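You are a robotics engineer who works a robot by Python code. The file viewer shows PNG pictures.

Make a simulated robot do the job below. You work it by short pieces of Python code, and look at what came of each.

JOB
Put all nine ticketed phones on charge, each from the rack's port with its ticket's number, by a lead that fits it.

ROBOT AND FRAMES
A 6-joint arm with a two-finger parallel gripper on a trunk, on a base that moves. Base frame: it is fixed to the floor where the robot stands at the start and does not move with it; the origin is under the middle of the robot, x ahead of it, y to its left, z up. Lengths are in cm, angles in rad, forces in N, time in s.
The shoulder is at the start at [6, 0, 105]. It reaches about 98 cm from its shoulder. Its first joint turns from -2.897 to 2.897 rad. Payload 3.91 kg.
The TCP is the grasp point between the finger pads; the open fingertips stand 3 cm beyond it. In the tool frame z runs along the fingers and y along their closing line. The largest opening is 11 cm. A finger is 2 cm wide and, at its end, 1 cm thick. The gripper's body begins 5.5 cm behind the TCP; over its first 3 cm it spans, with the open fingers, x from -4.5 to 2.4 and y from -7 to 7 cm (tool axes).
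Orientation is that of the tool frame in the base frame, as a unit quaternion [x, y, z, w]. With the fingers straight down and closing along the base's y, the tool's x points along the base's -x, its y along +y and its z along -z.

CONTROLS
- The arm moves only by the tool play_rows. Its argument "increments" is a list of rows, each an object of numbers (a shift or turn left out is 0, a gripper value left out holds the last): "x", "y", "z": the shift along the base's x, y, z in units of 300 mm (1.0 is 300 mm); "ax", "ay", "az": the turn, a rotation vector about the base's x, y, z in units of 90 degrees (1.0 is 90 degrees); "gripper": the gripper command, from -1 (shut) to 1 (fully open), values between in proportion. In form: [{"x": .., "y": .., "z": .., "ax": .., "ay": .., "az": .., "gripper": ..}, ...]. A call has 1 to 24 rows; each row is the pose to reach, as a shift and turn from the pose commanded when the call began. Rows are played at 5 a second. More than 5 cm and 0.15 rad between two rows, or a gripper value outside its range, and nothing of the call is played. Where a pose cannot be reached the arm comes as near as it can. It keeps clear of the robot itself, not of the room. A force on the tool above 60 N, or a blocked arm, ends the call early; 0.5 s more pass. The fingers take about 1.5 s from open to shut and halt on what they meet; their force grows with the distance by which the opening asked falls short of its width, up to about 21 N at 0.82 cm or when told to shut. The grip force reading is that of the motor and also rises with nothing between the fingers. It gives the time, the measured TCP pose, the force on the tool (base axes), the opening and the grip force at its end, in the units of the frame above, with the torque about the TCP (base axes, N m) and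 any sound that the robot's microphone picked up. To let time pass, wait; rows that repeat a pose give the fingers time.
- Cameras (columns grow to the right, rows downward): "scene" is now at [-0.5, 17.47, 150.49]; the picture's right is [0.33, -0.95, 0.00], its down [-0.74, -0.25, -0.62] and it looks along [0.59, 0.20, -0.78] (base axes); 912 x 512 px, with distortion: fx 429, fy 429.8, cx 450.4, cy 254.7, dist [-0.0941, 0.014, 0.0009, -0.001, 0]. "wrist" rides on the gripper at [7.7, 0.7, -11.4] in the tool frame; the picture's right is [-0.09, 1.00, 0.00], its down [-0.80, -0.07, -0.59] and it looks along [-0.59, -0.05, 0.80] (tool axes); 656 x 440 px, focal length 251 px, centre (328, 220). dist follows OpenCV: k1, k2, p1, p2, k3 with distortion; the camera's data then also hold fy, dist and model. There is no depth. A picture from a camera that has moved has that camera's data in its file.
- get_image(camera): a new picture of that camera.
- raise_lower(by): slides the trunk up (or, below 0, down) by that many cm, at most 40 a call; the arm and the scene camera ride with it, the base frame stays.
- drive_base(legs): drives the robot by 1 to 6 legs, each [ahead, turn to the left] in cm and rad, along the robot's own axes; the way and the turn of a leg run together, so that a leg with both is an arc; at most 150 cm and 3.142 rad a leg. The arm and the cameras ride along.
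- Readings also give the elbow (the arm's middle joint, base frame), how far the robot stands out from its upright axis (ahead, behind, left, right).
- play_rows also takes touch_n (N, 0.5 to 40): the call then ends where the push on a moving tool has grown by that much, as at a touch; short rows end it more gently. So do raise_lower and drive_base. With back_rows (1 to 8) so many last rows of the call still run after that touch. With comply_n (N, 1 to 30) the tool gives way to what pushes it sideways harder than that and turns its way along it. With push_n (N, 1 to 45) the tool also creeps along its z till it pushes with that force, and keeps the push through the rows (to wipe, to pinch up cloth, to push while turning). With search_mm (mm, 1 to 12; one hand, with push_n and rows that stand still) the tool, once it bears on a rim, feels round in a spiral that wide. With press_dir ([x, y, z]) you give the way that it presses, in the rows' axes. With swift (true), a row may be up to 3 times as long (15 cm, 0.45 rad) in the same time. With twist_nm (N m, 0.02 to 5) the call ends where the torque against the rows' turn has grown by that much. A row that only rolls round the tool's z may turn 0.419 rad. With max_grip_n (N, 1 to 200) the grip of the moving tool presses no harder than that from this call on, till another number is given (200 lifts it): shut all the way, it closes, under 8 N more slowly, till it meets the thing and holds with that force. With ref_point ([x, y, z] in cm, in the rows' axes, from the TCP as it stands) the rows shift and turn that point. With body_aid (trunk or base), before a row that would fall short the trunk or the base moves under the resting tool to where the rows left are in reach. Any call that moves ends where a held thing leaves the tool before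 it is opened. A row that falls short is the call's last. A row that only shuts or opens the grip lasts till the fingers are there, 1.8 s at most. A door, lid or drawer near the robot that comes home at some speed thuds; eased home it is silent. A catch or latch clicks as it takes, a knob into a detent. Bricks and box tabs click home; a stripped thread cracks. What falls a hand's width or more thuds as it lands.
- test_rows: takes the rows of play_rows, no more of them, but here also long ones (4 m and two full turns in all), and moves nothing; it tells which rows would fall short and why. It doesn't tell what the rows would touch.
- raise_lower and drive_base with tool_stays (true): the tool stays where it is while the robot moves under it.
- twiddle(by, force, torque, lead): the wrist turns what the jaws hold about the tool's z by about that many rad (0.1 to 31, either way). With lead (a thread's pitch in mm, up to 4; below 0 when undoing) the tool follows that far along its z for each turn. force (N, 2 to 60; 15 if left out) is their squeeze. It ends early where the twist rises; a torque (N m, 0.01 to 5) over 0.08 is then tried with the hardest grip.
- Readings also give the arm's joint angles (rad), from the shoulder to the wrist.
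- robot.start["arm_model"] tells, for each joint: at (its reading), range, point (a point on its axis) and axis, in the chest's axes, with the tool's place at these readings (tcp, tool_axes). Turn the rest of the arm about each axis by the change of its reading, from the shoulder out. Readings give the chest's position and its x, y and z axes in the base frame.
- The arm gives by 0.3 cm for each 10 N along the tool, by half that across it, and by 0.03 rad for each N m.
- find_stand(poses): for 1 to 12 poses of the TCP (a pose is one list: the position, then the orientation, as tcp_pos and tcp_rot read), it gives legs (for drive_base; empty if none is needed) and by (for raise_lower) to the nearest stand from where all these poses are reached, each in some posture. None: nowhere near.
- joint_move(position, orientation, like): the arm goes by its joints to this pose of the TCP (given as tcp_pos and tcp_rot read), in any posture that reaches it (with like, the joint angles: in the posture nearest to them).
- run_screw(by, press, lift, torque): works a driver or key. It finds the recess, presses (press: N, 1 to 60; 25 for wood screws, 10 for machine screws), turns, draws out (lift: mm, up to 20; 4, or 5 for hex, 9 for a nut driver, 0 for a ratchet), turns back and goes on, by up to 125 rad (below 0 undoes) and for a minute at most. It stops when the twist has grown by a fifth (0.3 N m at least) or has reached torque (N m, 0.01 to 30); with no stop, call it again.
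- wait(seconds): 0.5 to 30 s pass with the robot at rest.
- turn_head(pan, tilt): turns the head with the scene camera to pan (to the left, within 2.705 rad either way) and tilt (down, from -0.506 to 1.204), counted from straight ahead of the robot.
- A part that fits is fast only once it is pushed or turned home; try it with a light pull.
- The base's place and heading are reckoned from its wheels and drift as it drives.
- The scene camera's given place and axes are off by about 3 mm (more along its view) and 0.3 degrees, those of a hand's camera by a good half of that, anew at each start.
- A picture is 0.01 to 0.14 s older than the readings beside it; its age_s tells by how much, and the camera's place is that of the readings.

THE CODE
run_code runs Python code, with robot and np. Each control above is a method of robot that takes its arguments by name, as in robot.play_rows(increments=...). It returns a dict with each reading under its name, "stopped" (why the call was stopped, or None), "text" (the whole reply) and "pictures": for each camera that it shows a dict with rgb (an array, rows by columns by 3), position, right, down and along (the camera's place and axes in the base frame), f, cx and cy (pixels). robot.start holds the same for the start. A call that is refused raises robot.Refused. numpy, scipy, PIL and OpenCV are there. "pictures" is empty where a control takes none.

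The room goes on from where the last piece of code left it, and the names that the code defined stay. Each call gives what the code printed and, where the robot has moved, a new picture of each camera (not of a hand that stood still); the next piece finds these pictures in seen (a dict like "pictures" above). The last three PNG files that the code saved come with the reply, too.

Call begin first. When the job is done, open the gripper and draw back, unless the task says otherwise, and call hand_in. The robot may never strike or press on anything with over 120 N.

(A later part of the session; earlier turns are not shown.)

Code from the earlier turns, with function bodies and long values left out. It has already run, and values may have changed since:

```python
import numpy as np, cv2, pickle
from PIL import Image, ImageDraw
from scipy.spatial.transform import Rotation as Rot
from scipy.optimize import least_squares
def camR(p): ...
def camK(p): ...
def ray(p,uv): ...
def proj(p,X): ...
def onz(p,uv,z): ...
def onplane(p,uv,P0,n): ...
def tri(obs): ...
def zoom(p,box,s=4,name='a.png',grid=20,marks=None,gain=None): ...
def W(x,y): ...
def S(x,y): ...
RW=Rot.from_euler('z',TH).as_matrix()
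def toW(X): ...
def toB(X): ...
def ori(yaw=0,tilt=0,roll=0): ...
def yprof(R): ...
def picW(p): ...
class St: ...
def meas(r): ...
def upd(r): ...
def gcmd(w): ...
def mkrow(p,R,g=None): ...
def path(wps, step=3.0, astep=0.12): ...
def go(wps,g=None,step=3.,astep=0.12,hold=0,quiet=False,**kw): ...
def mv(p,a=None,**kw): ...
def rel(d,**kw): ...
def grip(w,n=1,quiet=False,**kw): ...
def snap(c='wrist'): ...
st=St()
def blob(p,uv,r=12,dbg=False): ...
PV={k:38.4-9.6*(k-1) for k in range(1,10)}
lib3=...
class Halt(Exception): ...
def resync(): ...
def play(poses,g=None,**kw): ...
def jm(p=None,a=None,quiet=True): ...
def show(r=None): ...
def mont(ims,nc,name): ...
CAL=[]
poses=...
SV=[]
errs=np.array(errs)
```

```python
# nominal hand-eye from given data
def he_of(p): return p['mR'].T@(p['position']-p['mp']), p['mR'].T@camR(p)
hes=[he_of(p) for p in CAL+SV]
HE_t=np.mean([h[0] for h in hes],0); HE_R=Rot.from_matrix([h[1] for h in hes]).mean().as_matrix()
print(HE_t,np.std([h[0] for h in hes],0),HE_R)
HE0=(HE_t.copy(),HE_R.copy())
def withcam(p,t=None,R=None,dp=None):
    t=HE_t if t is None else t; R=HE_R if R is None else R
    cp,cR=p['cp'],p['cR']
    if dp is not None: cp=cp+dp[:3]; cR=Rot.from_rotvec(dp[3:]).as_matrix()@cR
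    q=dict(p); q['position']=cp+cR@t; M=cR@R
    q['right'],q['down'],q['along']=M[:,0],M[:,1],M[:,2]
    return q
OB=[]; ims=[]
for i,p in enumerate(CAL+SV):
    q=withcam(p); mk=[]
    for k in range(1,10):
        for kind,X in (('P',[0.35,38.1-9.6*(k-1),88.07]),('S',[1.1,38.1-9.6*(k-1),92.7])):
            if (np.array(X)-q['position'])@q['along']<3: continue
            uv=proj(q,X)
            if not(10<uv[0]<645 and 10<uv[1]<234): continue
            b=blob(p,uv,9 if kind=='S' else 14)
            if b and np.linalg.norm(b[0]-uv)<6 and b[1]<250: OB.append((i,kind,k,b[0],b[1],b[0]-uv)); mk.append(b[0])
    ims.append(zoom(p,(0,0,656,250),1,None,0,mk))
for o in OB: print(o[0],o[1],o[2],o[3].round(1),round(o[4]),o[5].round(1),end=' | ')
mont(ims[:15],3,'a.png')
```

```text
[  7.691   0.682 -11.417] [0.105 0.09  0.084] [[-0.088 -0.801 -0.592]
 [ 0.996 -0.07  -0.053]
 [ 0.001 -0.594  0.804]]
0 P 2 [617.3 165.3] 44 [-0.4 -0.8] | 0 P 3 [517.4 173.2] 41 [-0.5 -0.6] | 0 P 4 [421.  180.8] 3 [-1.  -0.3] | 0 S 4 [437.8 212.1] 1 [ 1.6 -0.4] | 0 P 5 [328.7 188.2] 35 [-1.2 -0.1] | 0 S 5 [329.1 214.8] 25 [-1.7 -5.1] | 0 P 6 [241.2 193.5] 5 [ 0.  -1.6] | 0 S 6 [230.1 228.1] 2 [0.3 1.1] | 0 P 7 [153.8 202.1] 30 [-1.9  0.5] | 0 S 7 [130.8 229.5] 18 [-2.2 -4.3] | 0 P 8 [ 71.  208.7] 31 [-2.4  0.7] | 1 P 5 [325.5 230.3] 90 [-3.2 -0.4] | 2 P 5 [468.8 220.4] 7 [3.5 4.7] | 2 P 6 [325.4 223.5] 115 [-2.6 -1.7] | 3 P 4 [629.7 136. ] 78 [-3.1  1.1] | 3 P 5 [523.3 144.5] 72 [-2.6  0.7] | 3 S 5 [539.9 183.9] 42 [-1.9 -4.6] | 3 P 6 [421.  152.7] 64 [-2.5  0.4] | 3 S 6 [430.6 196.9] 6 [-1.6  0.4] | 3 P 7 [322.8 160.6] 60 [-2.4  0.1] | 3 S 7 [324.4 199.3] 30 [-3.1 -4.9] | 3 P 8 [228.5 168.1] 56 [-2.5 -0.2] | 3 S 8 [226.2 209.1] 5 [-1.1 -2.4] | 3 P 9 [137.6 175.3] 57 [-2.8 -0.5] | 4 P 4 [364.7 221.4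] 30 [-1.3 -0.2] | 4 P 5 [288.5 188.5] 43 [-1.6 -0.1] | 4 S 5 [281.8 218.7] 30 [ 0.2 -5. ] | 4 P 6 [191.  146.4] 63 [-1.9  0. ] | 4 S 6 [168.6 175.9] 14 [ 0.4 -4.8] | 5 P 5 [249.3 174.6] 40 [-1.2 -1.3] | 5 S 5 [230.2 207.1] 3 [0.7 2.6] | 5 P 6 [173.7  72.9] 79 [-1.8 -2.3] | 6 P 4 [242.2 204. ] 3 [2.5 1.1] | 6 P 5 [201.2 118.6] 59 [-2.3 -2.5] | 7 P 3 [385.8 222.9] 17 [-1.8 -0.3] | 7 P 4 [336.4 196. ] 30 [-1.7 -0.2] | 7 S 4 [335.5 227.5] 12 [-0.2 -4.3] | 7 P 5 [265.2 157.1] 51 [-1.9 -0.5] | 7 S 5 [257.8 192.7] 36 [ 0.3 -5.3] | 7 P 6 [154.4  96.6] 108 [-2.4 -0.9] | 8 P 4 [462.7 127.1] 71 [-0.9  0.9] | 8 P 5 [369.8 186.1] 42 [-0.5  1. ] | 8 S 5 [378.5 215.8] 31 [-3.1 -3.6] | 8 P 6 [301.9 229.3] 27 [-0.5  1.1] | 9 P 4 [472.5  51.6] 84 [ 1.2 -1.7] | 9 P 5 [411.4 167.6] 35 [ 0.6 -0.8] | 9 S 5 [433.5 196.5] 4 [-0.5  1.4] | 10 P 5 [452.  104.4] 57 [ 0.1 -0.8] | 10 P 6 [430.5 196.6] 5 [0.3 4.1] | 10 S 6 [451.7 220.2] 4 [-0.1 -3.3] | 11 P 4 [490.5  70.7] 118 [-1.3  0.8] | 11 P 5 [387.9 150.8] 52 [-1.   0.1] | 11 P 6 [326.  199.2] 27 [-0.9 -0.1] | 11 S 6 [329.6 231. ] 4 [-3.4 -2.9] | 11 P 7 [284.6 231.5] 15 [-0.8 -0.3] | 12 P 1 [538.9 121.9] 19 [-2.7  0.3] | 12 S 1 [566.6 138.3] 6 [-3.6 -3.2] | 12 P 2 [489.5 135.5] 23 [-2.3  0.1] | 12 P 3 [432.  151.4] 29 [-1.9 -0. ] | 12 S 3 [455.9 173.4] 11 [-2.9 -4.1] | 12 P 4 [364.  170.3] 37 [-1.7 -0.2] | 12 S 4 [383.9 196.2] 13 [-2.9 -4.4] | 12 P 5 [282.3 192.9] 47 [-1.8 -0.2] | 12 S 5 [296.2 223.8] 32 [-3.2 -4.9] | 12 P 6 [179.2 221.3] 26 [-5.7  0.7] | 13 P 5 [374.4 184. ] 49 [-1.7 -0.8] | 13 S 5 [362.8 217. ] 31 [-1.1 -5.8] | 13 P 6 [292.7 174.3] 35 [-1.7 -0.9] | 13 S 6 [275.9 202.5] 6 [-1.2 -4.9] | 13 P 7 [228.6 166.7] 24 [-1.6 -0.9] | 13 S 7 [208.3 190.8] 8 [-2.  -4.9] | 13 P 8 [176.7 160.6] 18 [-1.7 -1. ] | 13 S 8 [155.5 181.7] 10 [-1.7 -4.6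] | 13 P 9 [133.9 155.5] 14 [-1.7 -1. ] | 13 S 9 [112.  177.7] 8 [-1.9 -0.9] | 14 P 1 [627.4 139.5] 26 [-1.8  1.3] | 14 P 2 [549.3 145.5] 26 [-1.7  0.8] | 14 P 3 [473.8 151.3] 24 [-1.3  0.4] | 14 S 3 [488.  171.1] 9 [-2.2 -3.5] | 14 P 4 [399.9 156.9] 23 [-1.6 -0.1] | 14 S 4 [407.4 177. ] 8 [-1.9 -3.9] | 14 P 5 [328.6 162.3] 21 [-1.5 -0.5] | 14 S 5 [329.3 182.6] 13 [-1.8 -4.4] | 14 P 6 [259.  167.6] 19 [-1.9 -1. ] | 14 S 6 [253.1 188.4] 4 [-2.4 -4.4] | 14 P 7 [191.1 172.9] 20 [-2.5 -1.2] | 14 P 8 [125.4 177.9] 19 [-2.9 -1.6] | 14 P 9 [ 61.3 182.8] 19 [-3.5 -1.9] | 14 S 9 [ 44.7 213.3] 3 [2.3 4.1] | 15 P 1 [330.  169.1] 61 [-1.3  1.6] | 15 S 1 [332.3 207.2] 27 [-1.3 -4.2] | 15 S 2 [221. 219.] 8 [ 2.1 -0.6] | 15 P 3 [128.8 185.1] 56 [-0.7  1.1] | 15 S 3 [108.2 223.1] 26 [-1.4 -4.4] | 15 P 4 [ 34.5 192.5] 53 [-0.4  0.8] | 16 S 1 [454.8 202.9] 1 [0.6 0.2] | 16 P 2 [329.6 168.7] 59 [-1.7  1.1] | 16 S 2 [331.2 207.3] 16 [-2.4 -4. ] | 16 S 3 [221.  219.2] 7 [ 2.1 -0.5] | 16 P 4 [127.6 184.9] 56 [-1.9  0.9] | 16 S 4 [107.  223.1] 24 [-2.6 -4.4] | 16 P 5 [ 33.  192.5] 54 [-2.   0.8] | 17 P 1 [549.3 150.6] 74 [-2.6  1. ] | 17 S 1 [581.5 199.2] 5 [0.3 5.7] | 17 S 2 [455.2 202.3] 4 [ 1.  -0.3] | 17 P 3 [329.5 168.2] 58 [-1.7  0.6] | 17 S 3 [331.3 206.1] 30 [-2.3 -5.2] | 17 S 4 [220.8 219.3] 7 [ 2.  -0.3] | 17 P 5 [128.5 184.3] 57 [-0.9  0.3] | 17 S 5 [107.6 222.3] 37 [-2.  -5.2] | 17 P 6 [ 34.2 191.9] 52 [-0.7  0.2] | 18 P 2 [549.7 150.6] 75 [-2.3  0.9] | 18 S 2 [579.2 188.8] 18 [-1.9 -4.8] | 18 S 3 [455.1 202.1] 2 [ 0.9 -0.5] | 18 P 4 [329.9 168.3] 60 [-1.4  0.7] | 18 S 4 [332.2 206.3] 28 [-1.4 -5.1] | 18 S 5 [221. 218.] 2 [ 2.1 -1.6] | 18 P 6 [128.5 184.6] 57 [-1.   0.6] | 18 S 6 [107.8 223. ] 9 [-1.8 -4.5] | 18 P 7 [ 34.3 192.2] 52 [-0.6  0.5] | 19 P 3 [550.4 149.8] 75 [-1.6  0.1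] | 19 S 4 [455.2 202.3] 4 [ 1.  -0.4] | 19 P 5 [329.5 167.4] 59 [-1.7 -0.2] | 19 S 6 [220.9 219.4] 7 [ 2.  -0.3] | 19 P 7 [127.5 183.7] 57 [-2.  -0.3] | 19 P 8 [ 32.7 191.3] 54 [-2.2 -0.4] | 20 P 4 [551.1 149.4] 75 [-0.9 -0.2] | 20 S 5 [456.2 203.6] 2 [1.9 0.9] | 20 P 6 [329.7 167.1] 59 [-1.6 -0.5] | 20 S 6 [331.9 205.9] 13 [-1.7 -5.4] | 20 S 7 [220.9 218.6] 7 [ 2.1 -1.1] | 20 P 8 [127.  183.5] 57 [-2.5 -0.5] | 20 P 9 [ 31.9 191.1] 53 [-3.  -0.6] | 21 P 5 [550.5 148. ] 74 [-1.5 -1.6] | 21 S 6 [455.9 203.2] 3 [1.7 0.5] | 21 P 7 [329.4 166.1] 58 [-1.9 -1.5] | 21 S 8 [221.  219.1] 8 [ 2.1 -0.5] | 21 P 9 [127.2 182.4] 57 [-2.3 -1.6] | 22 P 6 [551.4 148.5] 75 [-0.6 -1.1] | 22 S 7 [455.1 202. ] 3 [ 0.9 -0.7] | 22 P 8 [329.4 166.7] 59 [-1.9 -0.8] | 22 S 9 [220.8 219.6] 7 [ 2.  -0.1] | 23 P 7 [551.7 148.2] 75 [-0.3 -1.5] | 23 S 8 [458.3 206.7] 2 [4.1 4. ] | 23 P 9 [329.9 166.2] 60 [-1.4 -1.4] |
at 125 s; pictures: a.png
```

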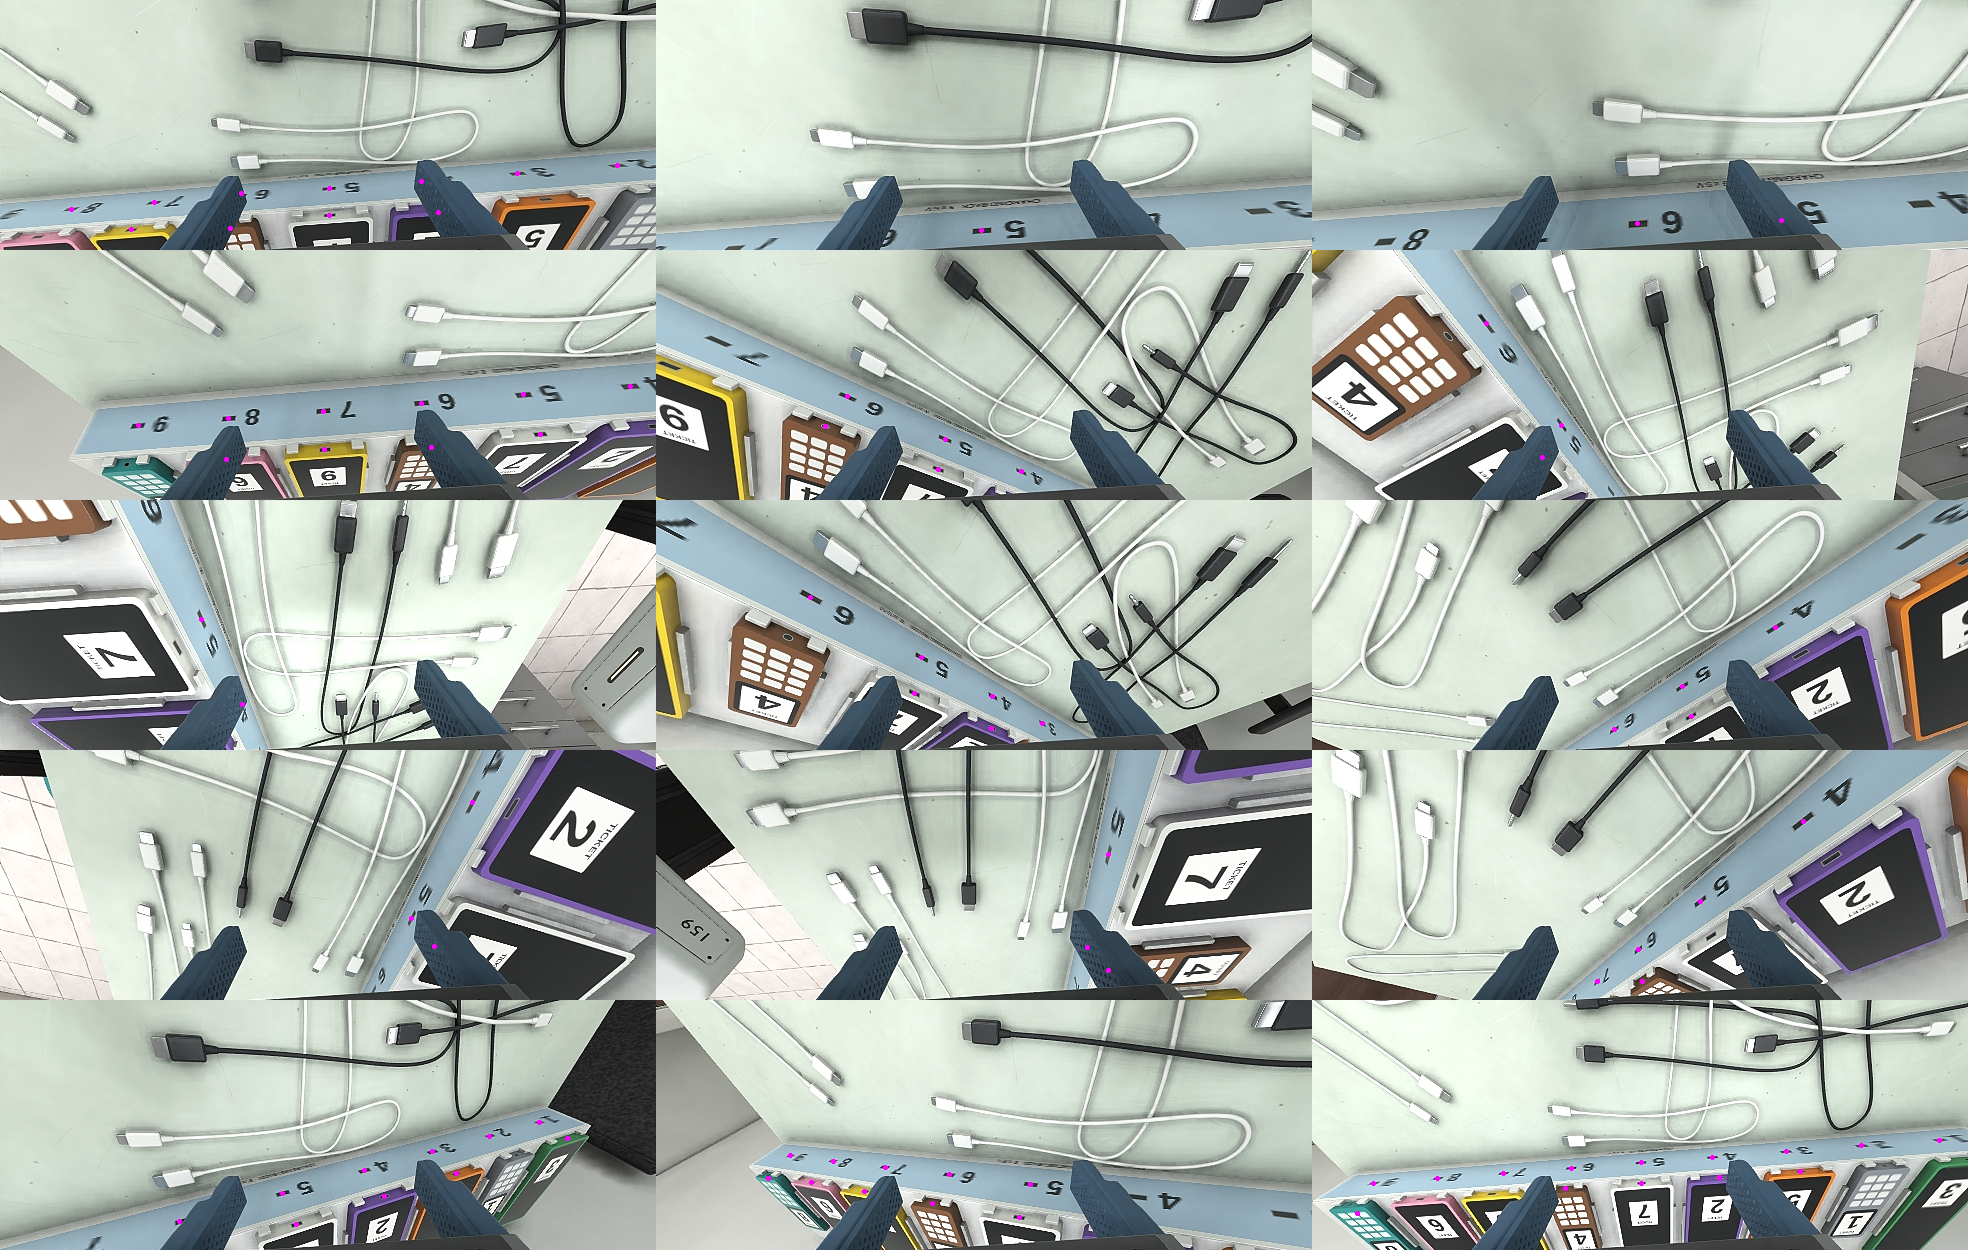

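```python
VW=CAL+SV
G=[o for o in OB if (o[1]=='P' and o[4]>12 and not(o[0]==12 and o[2]==6) and not (o[0]==9 and o[2]==5)) or (o[1]=='S' and o[4]>5.5 and o[5][1]<-3 )]
nv=len(VW)
def model(x):
    t=HE0[0]+x[:3]; R=Rot.from_rotvec(x[3:6]).as_matrix()@HE0[1]
    def P(kind,k):
        X=x[6:9]+(5-k)*x[9:12]
        if kind=='S': X=X+(np.array([x[12],x[13],x[14]]) if k not in(2,6,9) else np.array([x[15],x[16],x[17]]))
        return X
    return t,R,P
def res(x):
    t,R,P=model(x); dp=x[19:].reshape(nv,6); out=[]
    Q=[withcam(p,t,R,dp[i]) for i,p in enumerate(VW)]
    for q in Q: q['f']=250.9+x[18]
    for i,kind,k,uv,_,_ in G:
        q=Q[i]; Y=(P(kind,k)-q['position'])@np.stack([q['right'],q['down'],q['along']],1)
        out+=list((Y[:2]/Y[2]*q['f']+[328,220]-uv)/0.25)
    out+=list((dp/np.array([.03]*3+[.002]*3)).ravel())+list(x[:3]/0.2)+list(x[3:6]/0.004)+[x[18]/1.0]
    return np.array(out)
x0=np.r_[np.zeros(6),0.35,-0.4,88.07,0,9.6,0,0.7,0,4.3,0.7,0,4.3,0,np.zeros(nv*6)]
sol=least_squares(res,x0,loss='soft_l1')
x=sol.x; C=np.linalg.inv(sol.jac.T@sol.jac); sd=np.sqrt(np.diag(C))
for n,a,b in [('het',0,3),('her',3,6),('P5',6,9),('dP',9,12),('SC',12,15),('SB',15,18),('f',18,19)]: print(n,x[a:b].round(4),sd[a:b].round(4))
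print('rms px',np.sqrt(np.mean(res(x)[:2*len(G)]**2))*.25, x[19:].reshape(nv,6).std(0))
print(np.round(x[9:12],4).tolist(),x[3:6].tolist())
```

```text
het [-0.102  0.098 -0.164] [0.051 0.029 0.074]
her [ 0.001 -0.     0.003] [0.001 0.002 0.001]
P5 [ 0.422 -0.396 88.221] [0.019 0.022 0.058]
dP [ 0.044  9.602 -0.   ] [0.006 0.006 0.007]
SC [0.409 0.001 4.304] [0.012 0.009 0.011]
SB [0.434 0.02  4.343] [0.02  0.013 0.018]
f [0.507] [0.573]
rms px 0.1050147641214248 [0.022 0.029 0.026 0.001 0.001 0.002]
[0.0439, 9.6025, -0.0004] [0.0005543215961145384, -0.00021746317658576683, 0.0028254644066160036]
at 125 s; pictures: none, as the robot has not moved
```

```python
HE_t,HE_R,_=model(x); HE_f=250.9+x[18]
lib4=r'''
def withcam(p,t=None,R=None,dp=None):
    t=HE_t if t is None else t; R=HE_R if R is None else R
    cp,cR=p['cp'],p['cR']
    if dp is not None: cp=cp+dp[:3]; cR=Rot.from_rotvec(dp[3:]).as_matrix()@cR
    q=dict(p); q['position']=cp+cR@t; M=cR@R; q['f']=HE_f
    q['right'],q['down'],q['along']=M[:,0],M[:,1],M[:,2]
    return q
def snap(c='wrist',n=1):
    r=robot.get_image(camera=c); p=picW(r['pictures'][c])
    if n>1:
        p['rgb']=np.mean([p['rgb']]+[robot.get_image(camera=c)['pictures'][c]['rgb'] for i in range(n-1)],0).round().astype(np.uint8)
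    p['cp']=st.p.copy();p['cR']=st.R.copy();p['mp']=st.mp.copy();p['mR']=st.mR.copy();p['w']=st.r['grip_width']
    if c=='wrist': p=withcam(p)
    st.pic[c]=p; return p
def PORT(k): return np.array([0.422,-0.396,88.221])+(5-k)*np.array([0.044,9.6025,0])
def SOCK(k): return PORT(k)+(np.array([0.434,0.0,4.34]) if k in(2,6,9) else np.array([0.409,0,4.305]))
RYAW=-0.0046
def warp(p,C,ex,ey,w,h,s):
    # picture of the plane through C; ex to the right, ey down; w,h in cm; s px per cm
    X,Y=np.meshgrid((np.arange(int(w*s))+.5)/s-w/2,(np.arange(int(h*s))+.5)/s-h/2)
    P=np.array(C)+X[...,None]*ex+Y[...,None]*ey
    Q=(P-p['position'])@camR(p); zz=np.maximum(Q[...,2],1e-3); a=Q[...,0]/zz; b=Q[...,1]/zz
    if 'dist' in p:
        k1,k2,p1,p2,k3=p['dist']; r2=a*a+b*b; f=1+k1*r2+k2*r2*r2
        a,b=a*f+2*p1*a*b+p2*(r2+2*a*a),b*f+p1*(r2+2*b*b)+2*p2*a*b
    mx=(a*p['f']+p['cx']).astype(np.float32); my=(b*p.get('fy',p['f'])+p['cy']).astype(np.float32)
    return cv2.remap(p['rgb'],mx,my,cv2.INTER_CUBIC),mx,my,zz
def selfmask(w):
    m=np.ones((440,656),np.uint8)
    cv2.fillPoly(m,[np.array([(0,440),(0,330),(105,305),(128,268),(146,250),(500,231),(528,238),(545,285),(656,330),(656,440)])],0)
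    cv2.fillPoly(m,[np.array([(248,0),(255,11),(320,8),(360,0)])],0)
    if w>9:
        cv2.fillPoly(m,[np.array([(152,255),(192,202),(222,173),(242,173),(250,202),(226,255)])],0)
        cv2.fillPoly(m,[np.array([(412,158),(435,156),(468,180),(512,235),(438,242),(410,190)])],0)
    else:
        cv2.fillPoly(m,[np.array([(328-w*9-40,160),(328+w*9+40,155),(328+w*14+70,245),(328-w*14-70,255)]).astype(int)],0)
    return m
def annotate(im,u0,v0,w,h,s,tick):
    I=Image.fromarray(im); d=ImageDraw.Draw(I)
    for v in np.arange(np.ceil((v0-w/2)/tick)*tick,v0+w/2,tick):
        X=(v0+w/2-v)*s; d.line([X,0,X,7],fill=(255,0,0)); d.text((X-6,8),'%g'%round(v,2),fill=(255,0,0))
        for u in np.arange(np.ceil((u0-h/2)/tick)*tick,u0+h/2,tick):
            Y=(u0+h/2-u)*s; d.line([X-1,Y,X+1,Y],fill=(255,0,0))
    for u in np.arange(np.ceil((u0-h/2)/tick)*tick,u0+h/2,tick):
        Y=(u0+h/2-u)*s; d.line([0,Y,7,Y],fill=(255,0,0)); d.text((9,Y-5),'%g'%round(u,2),fill=(255,0,0))
    return I
def ortho(ps,u0,v0,w,h,s,z,name='a.png',tick=5,gain=None):
    best=None
    for p in ps:
        im,mx,my,zz=warp(p,[u0,v0,z],np.array([0,-1.,0]),np.array([-1.,0,0]),w,h,s)
        m=selfmask(p['w']) if 'dist' not in p else np.ones(p['rgb'].shape[:2],np.uint8)
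        ok=cv2.remap(m,mx,my,cv2.INTER_NEAREST)>0
        X,Y=np.meshgrid(v0+w/2-(np.arange(im.shape[1])+.5)/s,u0+h/2-(np.arange(im.shape[0])+.5)/s)
        sc_=np.where(ok,np.hypot(X-p['position'][1],Y-p['position'][0]-3),1e9)
        if best is None: best=sc_; out=im
        else: k=sc_<best; out[k]=im[k]; best=np.minimum(best,sc_)
    if gain is not None: out=np.clip((out.astype(float)-gain[0])*255/(gain[1]-gain[0]),0,255).astype(np.uint8)
    I=annotate(out,u0,v0,w,h,s,tick)
    if name: I.save(name)
    return I
'''
open('lib4.py','w').write(lib4); exec(lib4)
pickle.dump((HE_t,HE_R,HE_f),open('he.pkl','wb'))
def survey(z=103,us=(-3,-17),vs=(-36,-18,0,18,36)):
    ps=[]
    vs=list(vs)
    if abs(st.p[1]-vs[-1])<abs(st.p[1]-vs[0]): vs=vs[::-1]
    for u in us:
        for v in vs:
            mv((u,v,z),(0,0,0),hold=1,quiet=True,step=4,g=11); ps.append(snap())
        vs=vs[::-1]
    return ps
mv((-5,-36,103),(0,0,0))
ps=survey()
ortho(ps,-15,0,100,40,19,83.3)
```

```text
t 126.4 pos [ -4.96 -35.93 102.99] ypr [-0.002 -0.     0.   ] cmd [ -5. -36. 103.] F [-1.   0.1  0.5] T [0.03 0.02 0.01] w 11.01 gf 0.1 j7 -0.595 stop None
at 141 s; pictures: scene, wrist, a.png
```

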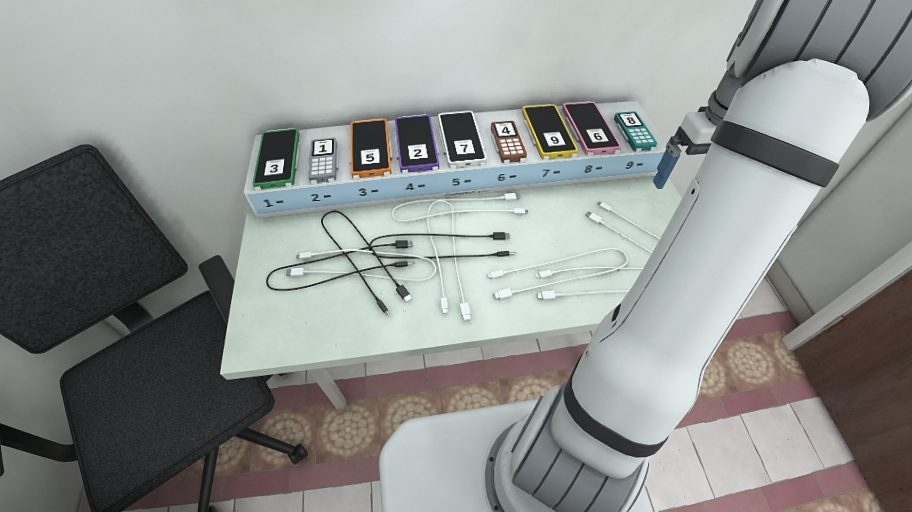

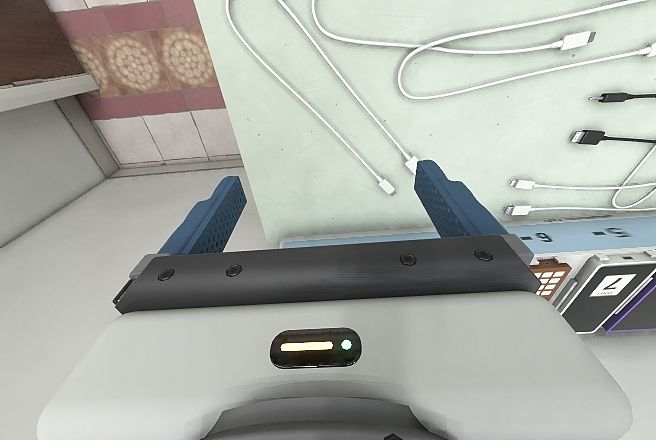

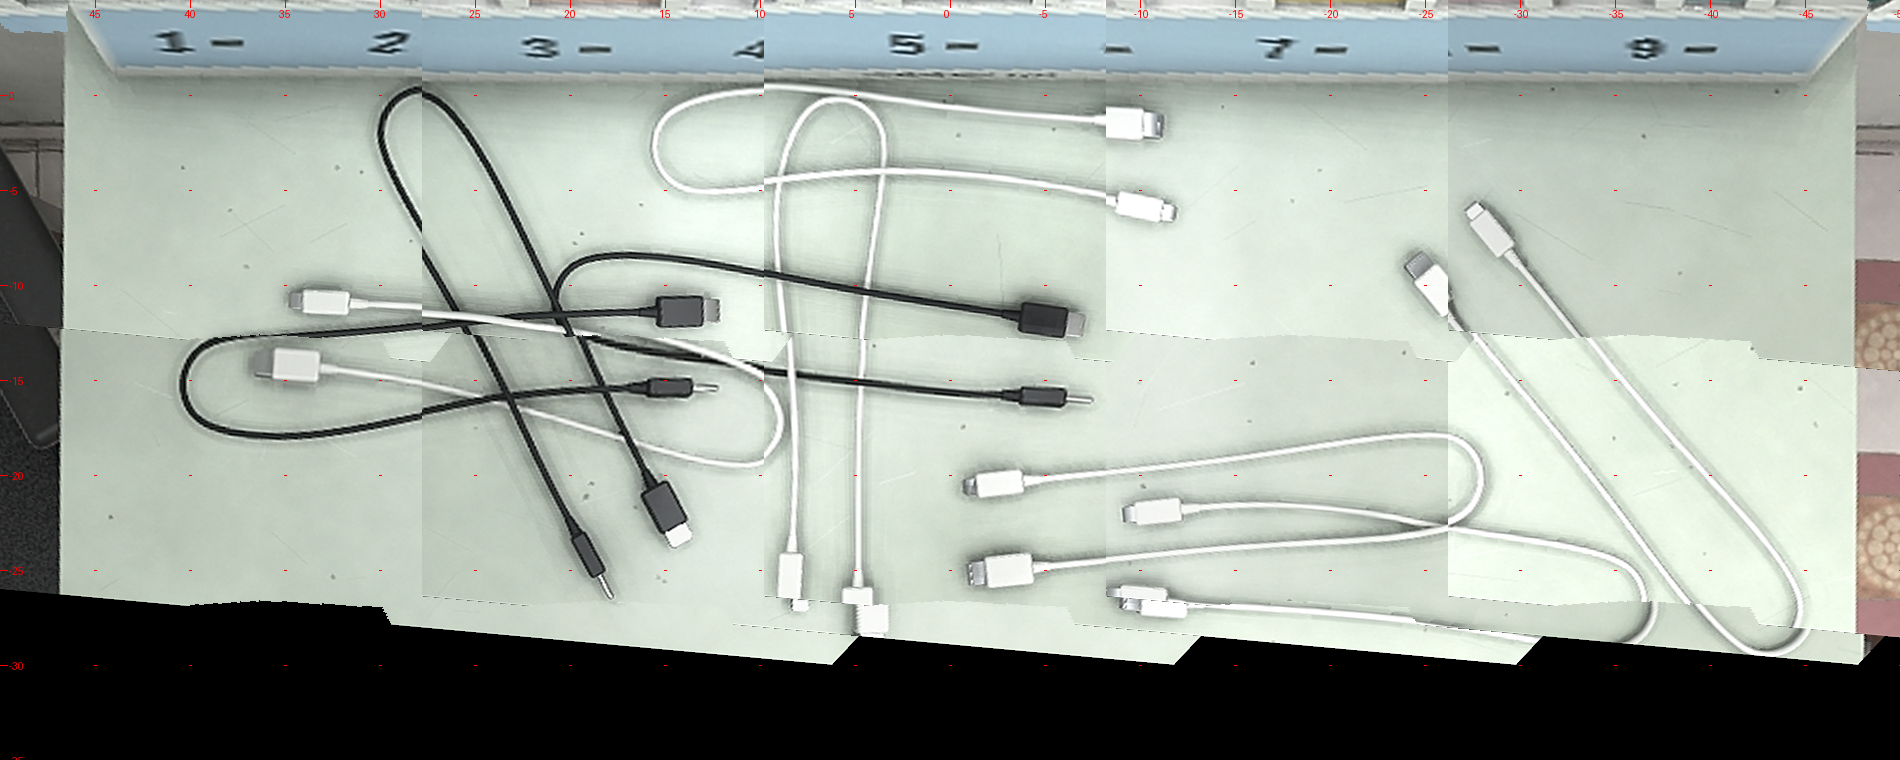

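```python
mv((-10,-15,92),(0,0,0),g=0.0,hold=3)
p=snap(); zoom(p,(200,100,460,270),5,'a.png')
mv((-10,-15,88.5),hold=1)
z0=st.p[2]
r=go([((-10,-15,85.5),None)],step=0.15,touch_n=2.5)
upd(robot.wait(seconds=1)); show()
```

```text
t 143.4 pos [-10.01 -15.    91.87] ypr [0.    0.003 0.001] cmd [-10. -15.  92.] F [ 0.3  0.4 -0. ] T [ 0.   -0.03 -0.02] w 0.02 gf 16.3 j7 -0.293 stop None
t 144.2 pos [ -9.8 -14.9  88.3] ypr [0.    0.003 0.001] cmd [-10.  -15.   88.5] F [ 0.6 -0.2  0.3] T [-0.02  0.01 -0.03] w 0.02 gf 16.3 j7 -0.293 stop None
t 147.2 pos [ -9.97 -15.    87.03] ypr [0.    0.003 0.001] cmd [ -9.97 -15.    87.03] F [ 0.7 -0.5  1.2] T [-0.01 -0.   -0.01] w 0.02 gf 16.6 j7 -0.291 stop stopped in row 12: the force on the tool changed by as much as was asked; the commanded pose now lies on the row's line, as far along as the tool got
    stopped in row 12: the force on the tool changed by as much as was asked; the commanded pose now lies on the row's line, as far along as the tool got
t 148.2 pos [ -9.96 -14.97  87.06] ypr [0.    0.003 0.001] cmd [ -9.97 -15.    87.03] F [0.4 0.  0.6] T [0.05 0.03 0.01] w 0.02 gf 16.8 j7 -0.293 stop None
at 148 s; pictures: scene, wrist, a.png
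```

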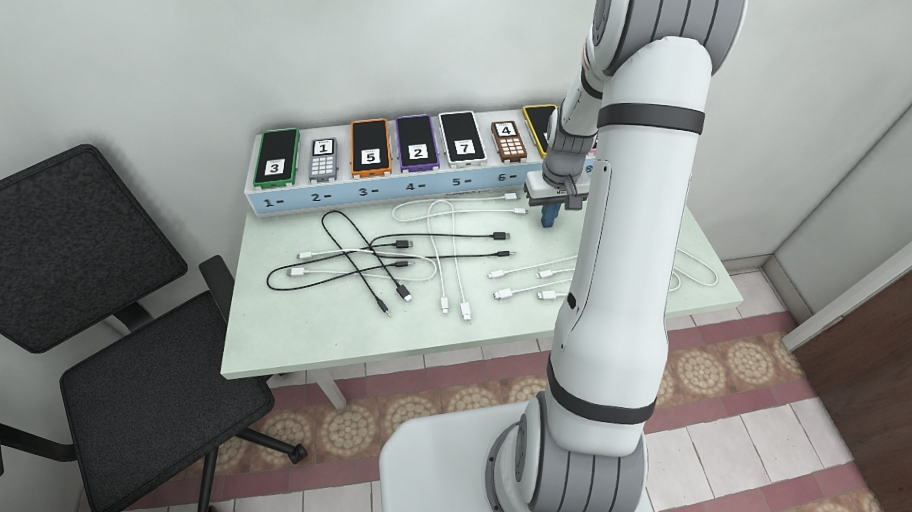

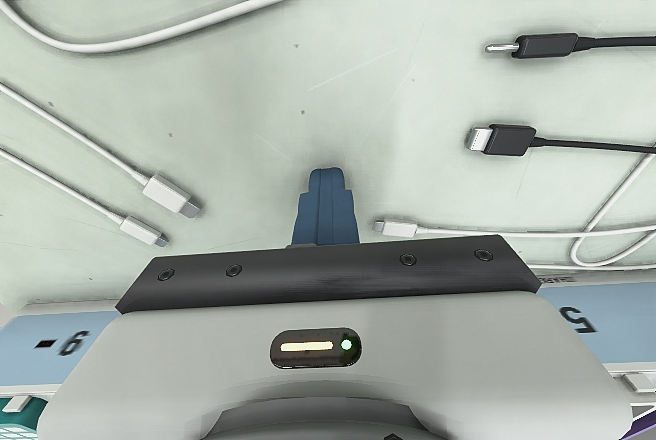

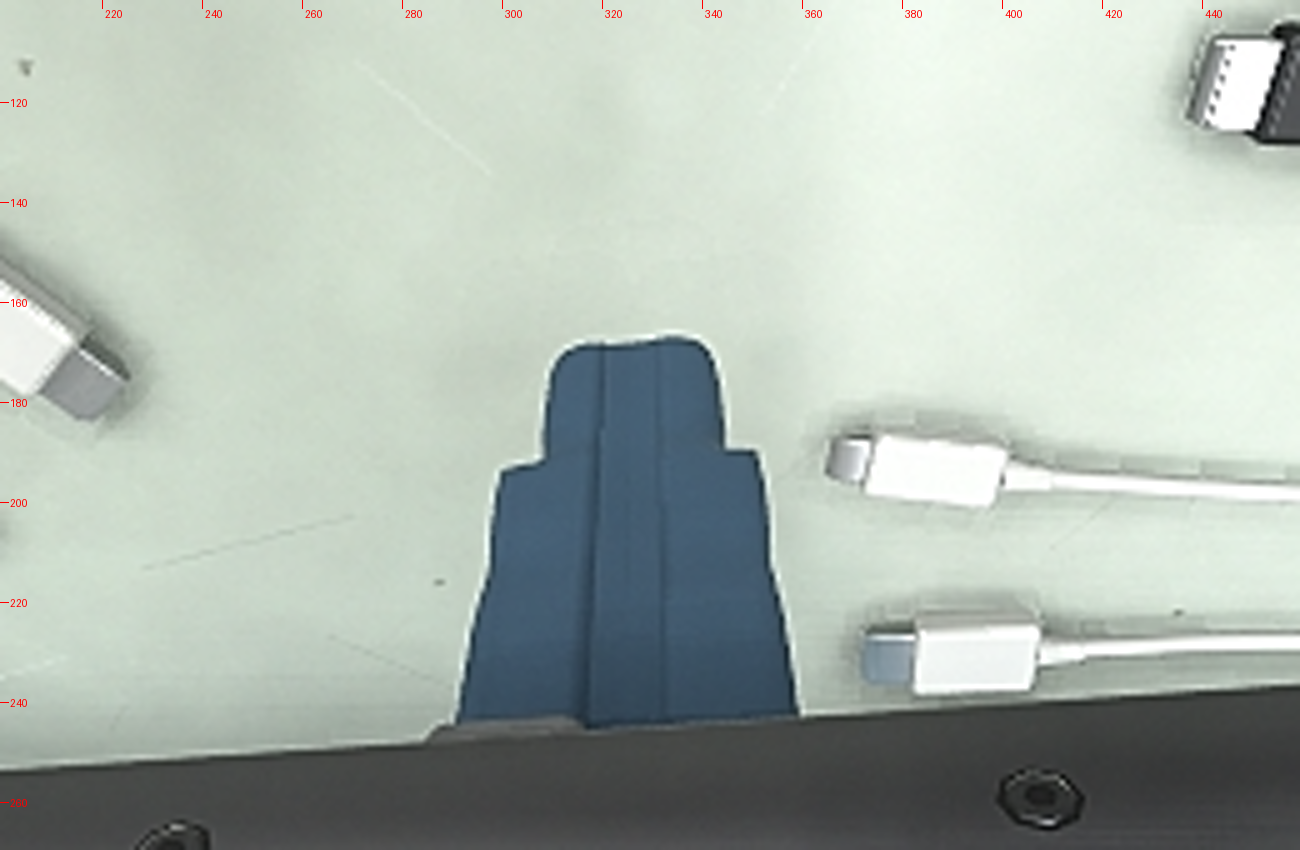

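```python
rel((0,0,3),quiet=True); jm((-10,-15,91),(0,0,0))
mv((-10,-15,87.6),hold=2,step=1)
for z in (87.2,87.1,87.0,86.9):
    mv((-10,-15,z),hold=3)
mv((-10,-15,92),g=11,hold=6)
# plane sweep on speck texture
def gray(im): 
    g=im.astype(np.float32).mean(2); return g-cv2.GaussianBlur(g,(0,0),4)
for (i,j,c) in [(0,1,(-3,-26)),(1,2,(-8.5,-11)),(3,4,(-6,33)),(7,8,(-12.5,-14)),(5,6,(-22,26))]:
    sc_=[]
    zs=np.arange(83,85,0.1)
    for z in zs:
        a=gray(warp(ps[i],[c[0],c[1],z],np.array([0,-1.,0]),np.array([-1.,0,0]),5,3,20)[0]); b=gray(warp(ps[j],[c[0],c[1],z],np.array([0,-1.,0]),np.array([-1.,0,0]),5,3,20)[0])
        sc_.append(np.corrcoef(a.ravel(),b.ravel())[0,1])
    print(c,zs[np.argmax(sc_)].round(2),max(sc_))
ortho(ps,-15,0,100,40,19,84.4)
```

```text
t 150.8 pos [ -9.9  -15.09  87.56] ypr [0.    0.003 0.001] cmd [-10.  -15.   87.6] F [-0.1  0.2  0.2] T [0.   0.04 0.01] w 0.02 gf 16.9 j7 -0.291 stop None
t 151.7 pos [ -9.89 -14.92  87.23] ypr [0.    0.003 0.001] cmd [-10.  -15.   87.2] F [0.1 0.1 0. ] T [ 0.01  0.   -0.02] w 0.02 gf 16.5 j7 -0.291 stop None
t 152.6 pos [ -9.95 -14.97  87.03] ypr [0.    0.003 0.001] cmd [-10.  -15.   87.1] F [-0.1 -0.3  0.4] T [-0.03 -0.03  0.  ] w 0.02 gf 16.4 j7 -0.291 stop None
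t 153.5 pos [ -9.95 -14.97  87.03] ypr [0.    0.003 0.001] cmd [-10. -15.  87.] F [-0.1  0.1  0.1] T [ 0.03 -0.02  0.  ] w 0.02 gf 16.7 j7 -0.291 stop None
t 154.4 pos [ -9.98 -15.05  86.92] ypr [0.    0.003 0.001] cmd [-10.  -15.   86.9] F [-0.7  0.2  3. ] T [ 0.01  0.07 -0.02] w 0.02 gf 16.3 j7 -0.291 stop None
t 156.1 pos [ -9.96 -15.08  91.96] ypr [ 0.     0.002 -0.001] cmd [-10. -15.  92.] F [-0.3  0.1  0.5] T [0.   0.02 0.01] w 10.98 gf 0.0 j7 -0.291 stop None
(-3, -26) 84.0 0.34482764987568637
(-8.5, -11) 84.1 0.5803674951734814
(-6, 33) 83.5 0.2041532034306213
(-12.5, -14) 84.4 0.32599742317854197
(-22, 26) 83.5 0.12539322094530642
at 156 s; pictures: scene, wrist, a.png
```

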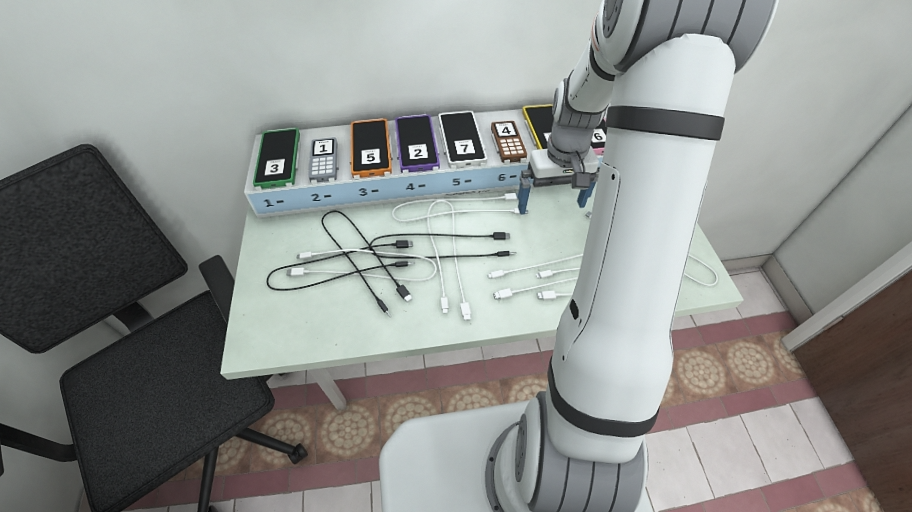

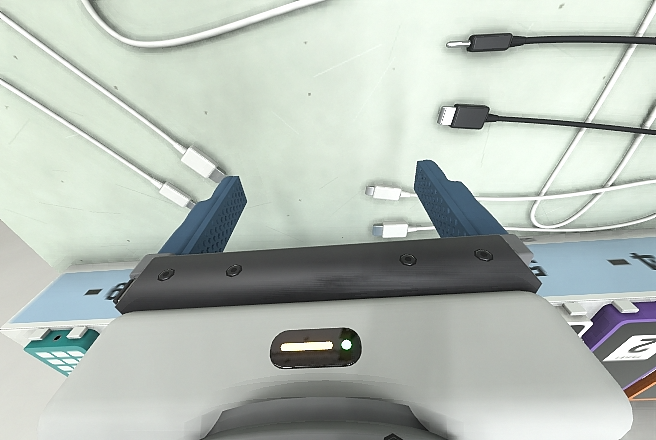

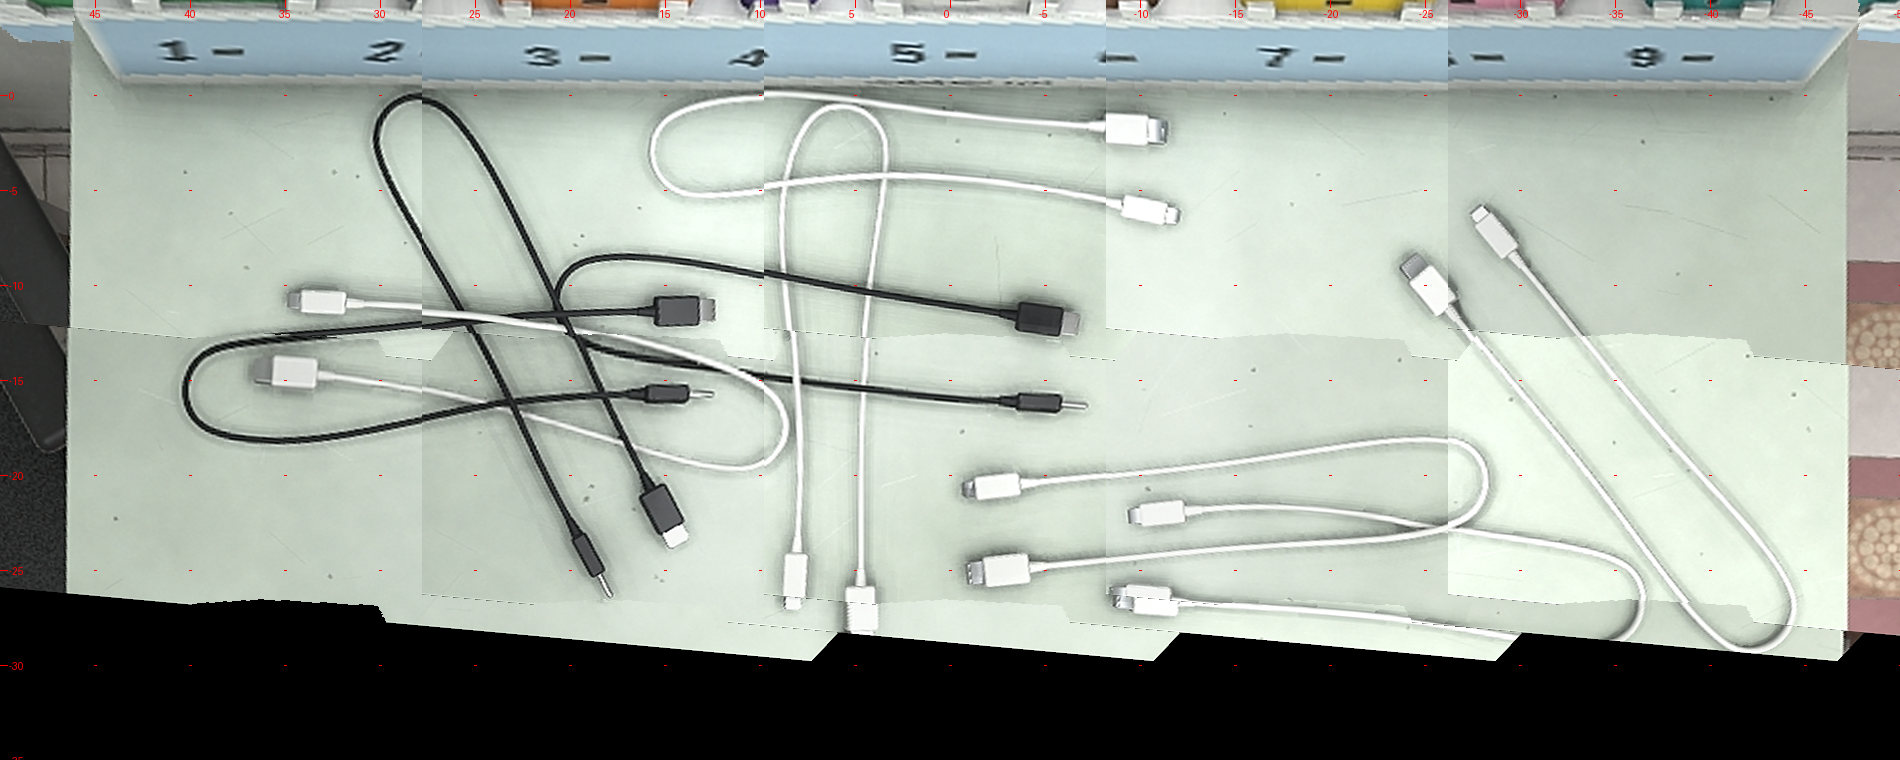

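```python
ZT=84.0
def hover(u,v,yaw,z=91,back=0.,g=11,zs=None):
    d=np.array([np.cos(yaw),np.sin(yaw),0])
    P=np.array([u,v,z])+d*back
    mv(P,(yaw,0,0),hold=2,g=g,quiet=True)
    return snap(n=2)
def local(p,u,v,yaw,z,w=8,h=8,s=100,name='a.png',gain=None,boxes=None,tick=1):
    # top view centred on (u,v); picture-up = yaw direction
    d=np.array([np.cos(yaw),np.sin(yaw),0]); l=np.array([-d[1],d[0],0])
    im=warp(p,[u,v,z],-l,-d,w,h,s)[0]
    if gain is not None: im=np.clip((im.astype(float)-gain[0])*255/(gain[1]-gain[0]),0,255).astype(np.uint8)
    I=annotate(im,0,0,w,h,s,tick)
    if name: I.save(name)
    return I
mv((-10,-20,95),(0.3,0,0),quiet=True)
p1=hover(-10,-25.5,0.68,z=91,back=4)
p2=hover(-10,-25.5,0.68,z=91,back=0.5)
mont([local(p,-9,-26,0.68,84.75,9,9,100,None) for p in (p1,p2)],2,'a.png')
# finger face
Rt=p2['cR']; 
im=warp(p2,p2['cp']+Rt@np.array([0,5.5,1.]),-Rt[:,0],Rt[:,2],5,6,120)[0]; annotate(im,-1,0,5,6,120,0.5).save('b.png')
```

```text
at 159 s; pictures: scene, wrist, a.png, b.png
```

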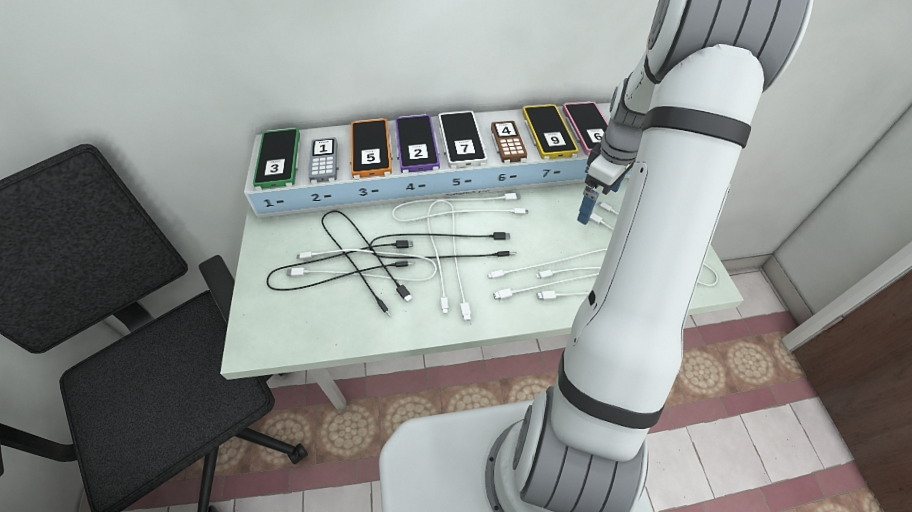

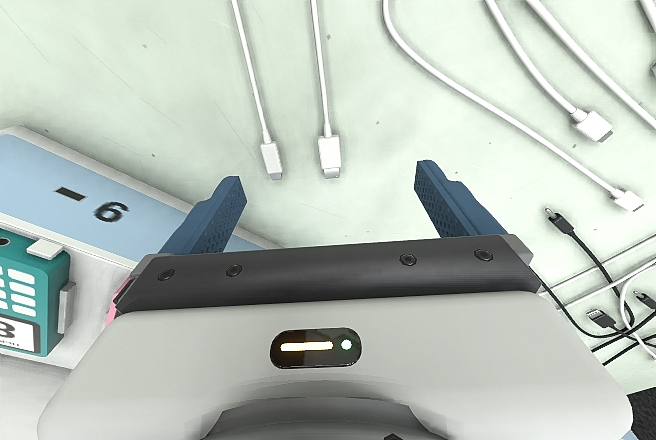

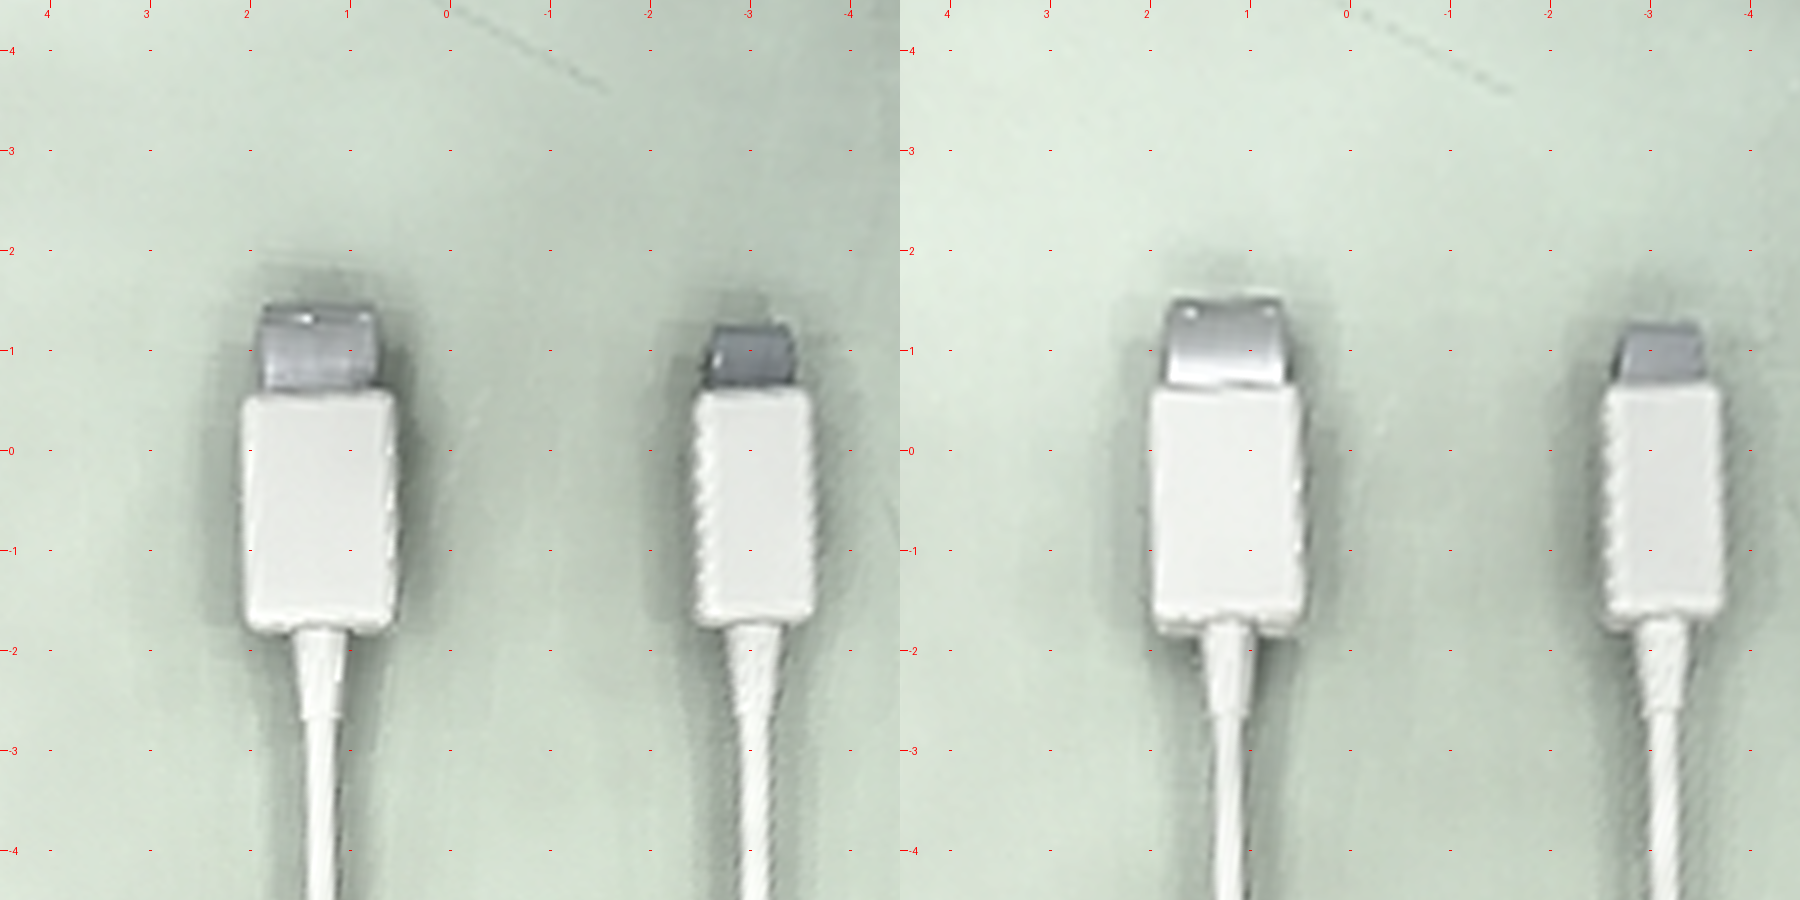

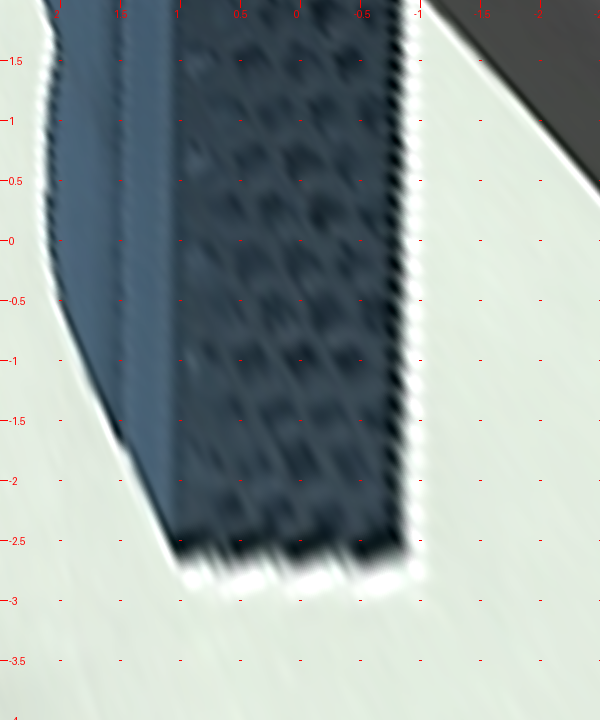

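```python
def dl(yaw):
    d=np.array([np.cos(yaw),np.sin(yaw),0]); return d,np.array([-d[1],d[0],0])
def lpt(u,v,yaw,a,b):
    d,l=dl(yaw); return (np.array([u,v,0])+a*d+b*l)[:2]
ZG=87.12
def down(F,yaw,w,back=1.4,z=ZG):
    d,l=dl(yaw); P=np.array([F[0],F[1],0])-back*d
    mv(P+[0,0,90.5],(yaw,0,0),g=w,hold=4,quiet=True)
    mv(P+[0,0,z+0.6],step=1.0,quiet=True)
    r=mv(P+[0,0,z],step=0.3,hold=3)
    return snap(n=2)
def inhand(p,zt,name='a.png',gain=None,w=5,h=7,s=130):
    # view in the tool frame, on the plane at tool z=zt ; up = forward
    R=p['cR']; im=warp(p,p['cp']+R@np.array([-0.5,0,zt]),-R[:,1],R[:,0],w,h,s)[0]
    if gain is not None: im=np.clip((im.astype(float)-gain[0])*255/(gain[1]-gain[0]),0,255).astype(np.uint8)
    I=annotate(im,0.5,0,w,h,s,0.5)
    if name: I.save(name)
    return I
F=lpt(-9,-26,0.68,0.63,1.25)
pa=down(F,0.69,3.0)
inhand(pa,ZG-84.78)
```

```text
t 162.8 pos [-10.4  -25.52  87.04] ypr [ 0.69  -0.004  0.001] cmd [-10.38 -25.52  87.12] F [ 0.  -0.2 -0.1] T [ 0.   -0.05 -0.02] w 3.03 gf 0.0 j7 -1.173 stop None
at 163 s; pictures: scene, wrist, a.png
```

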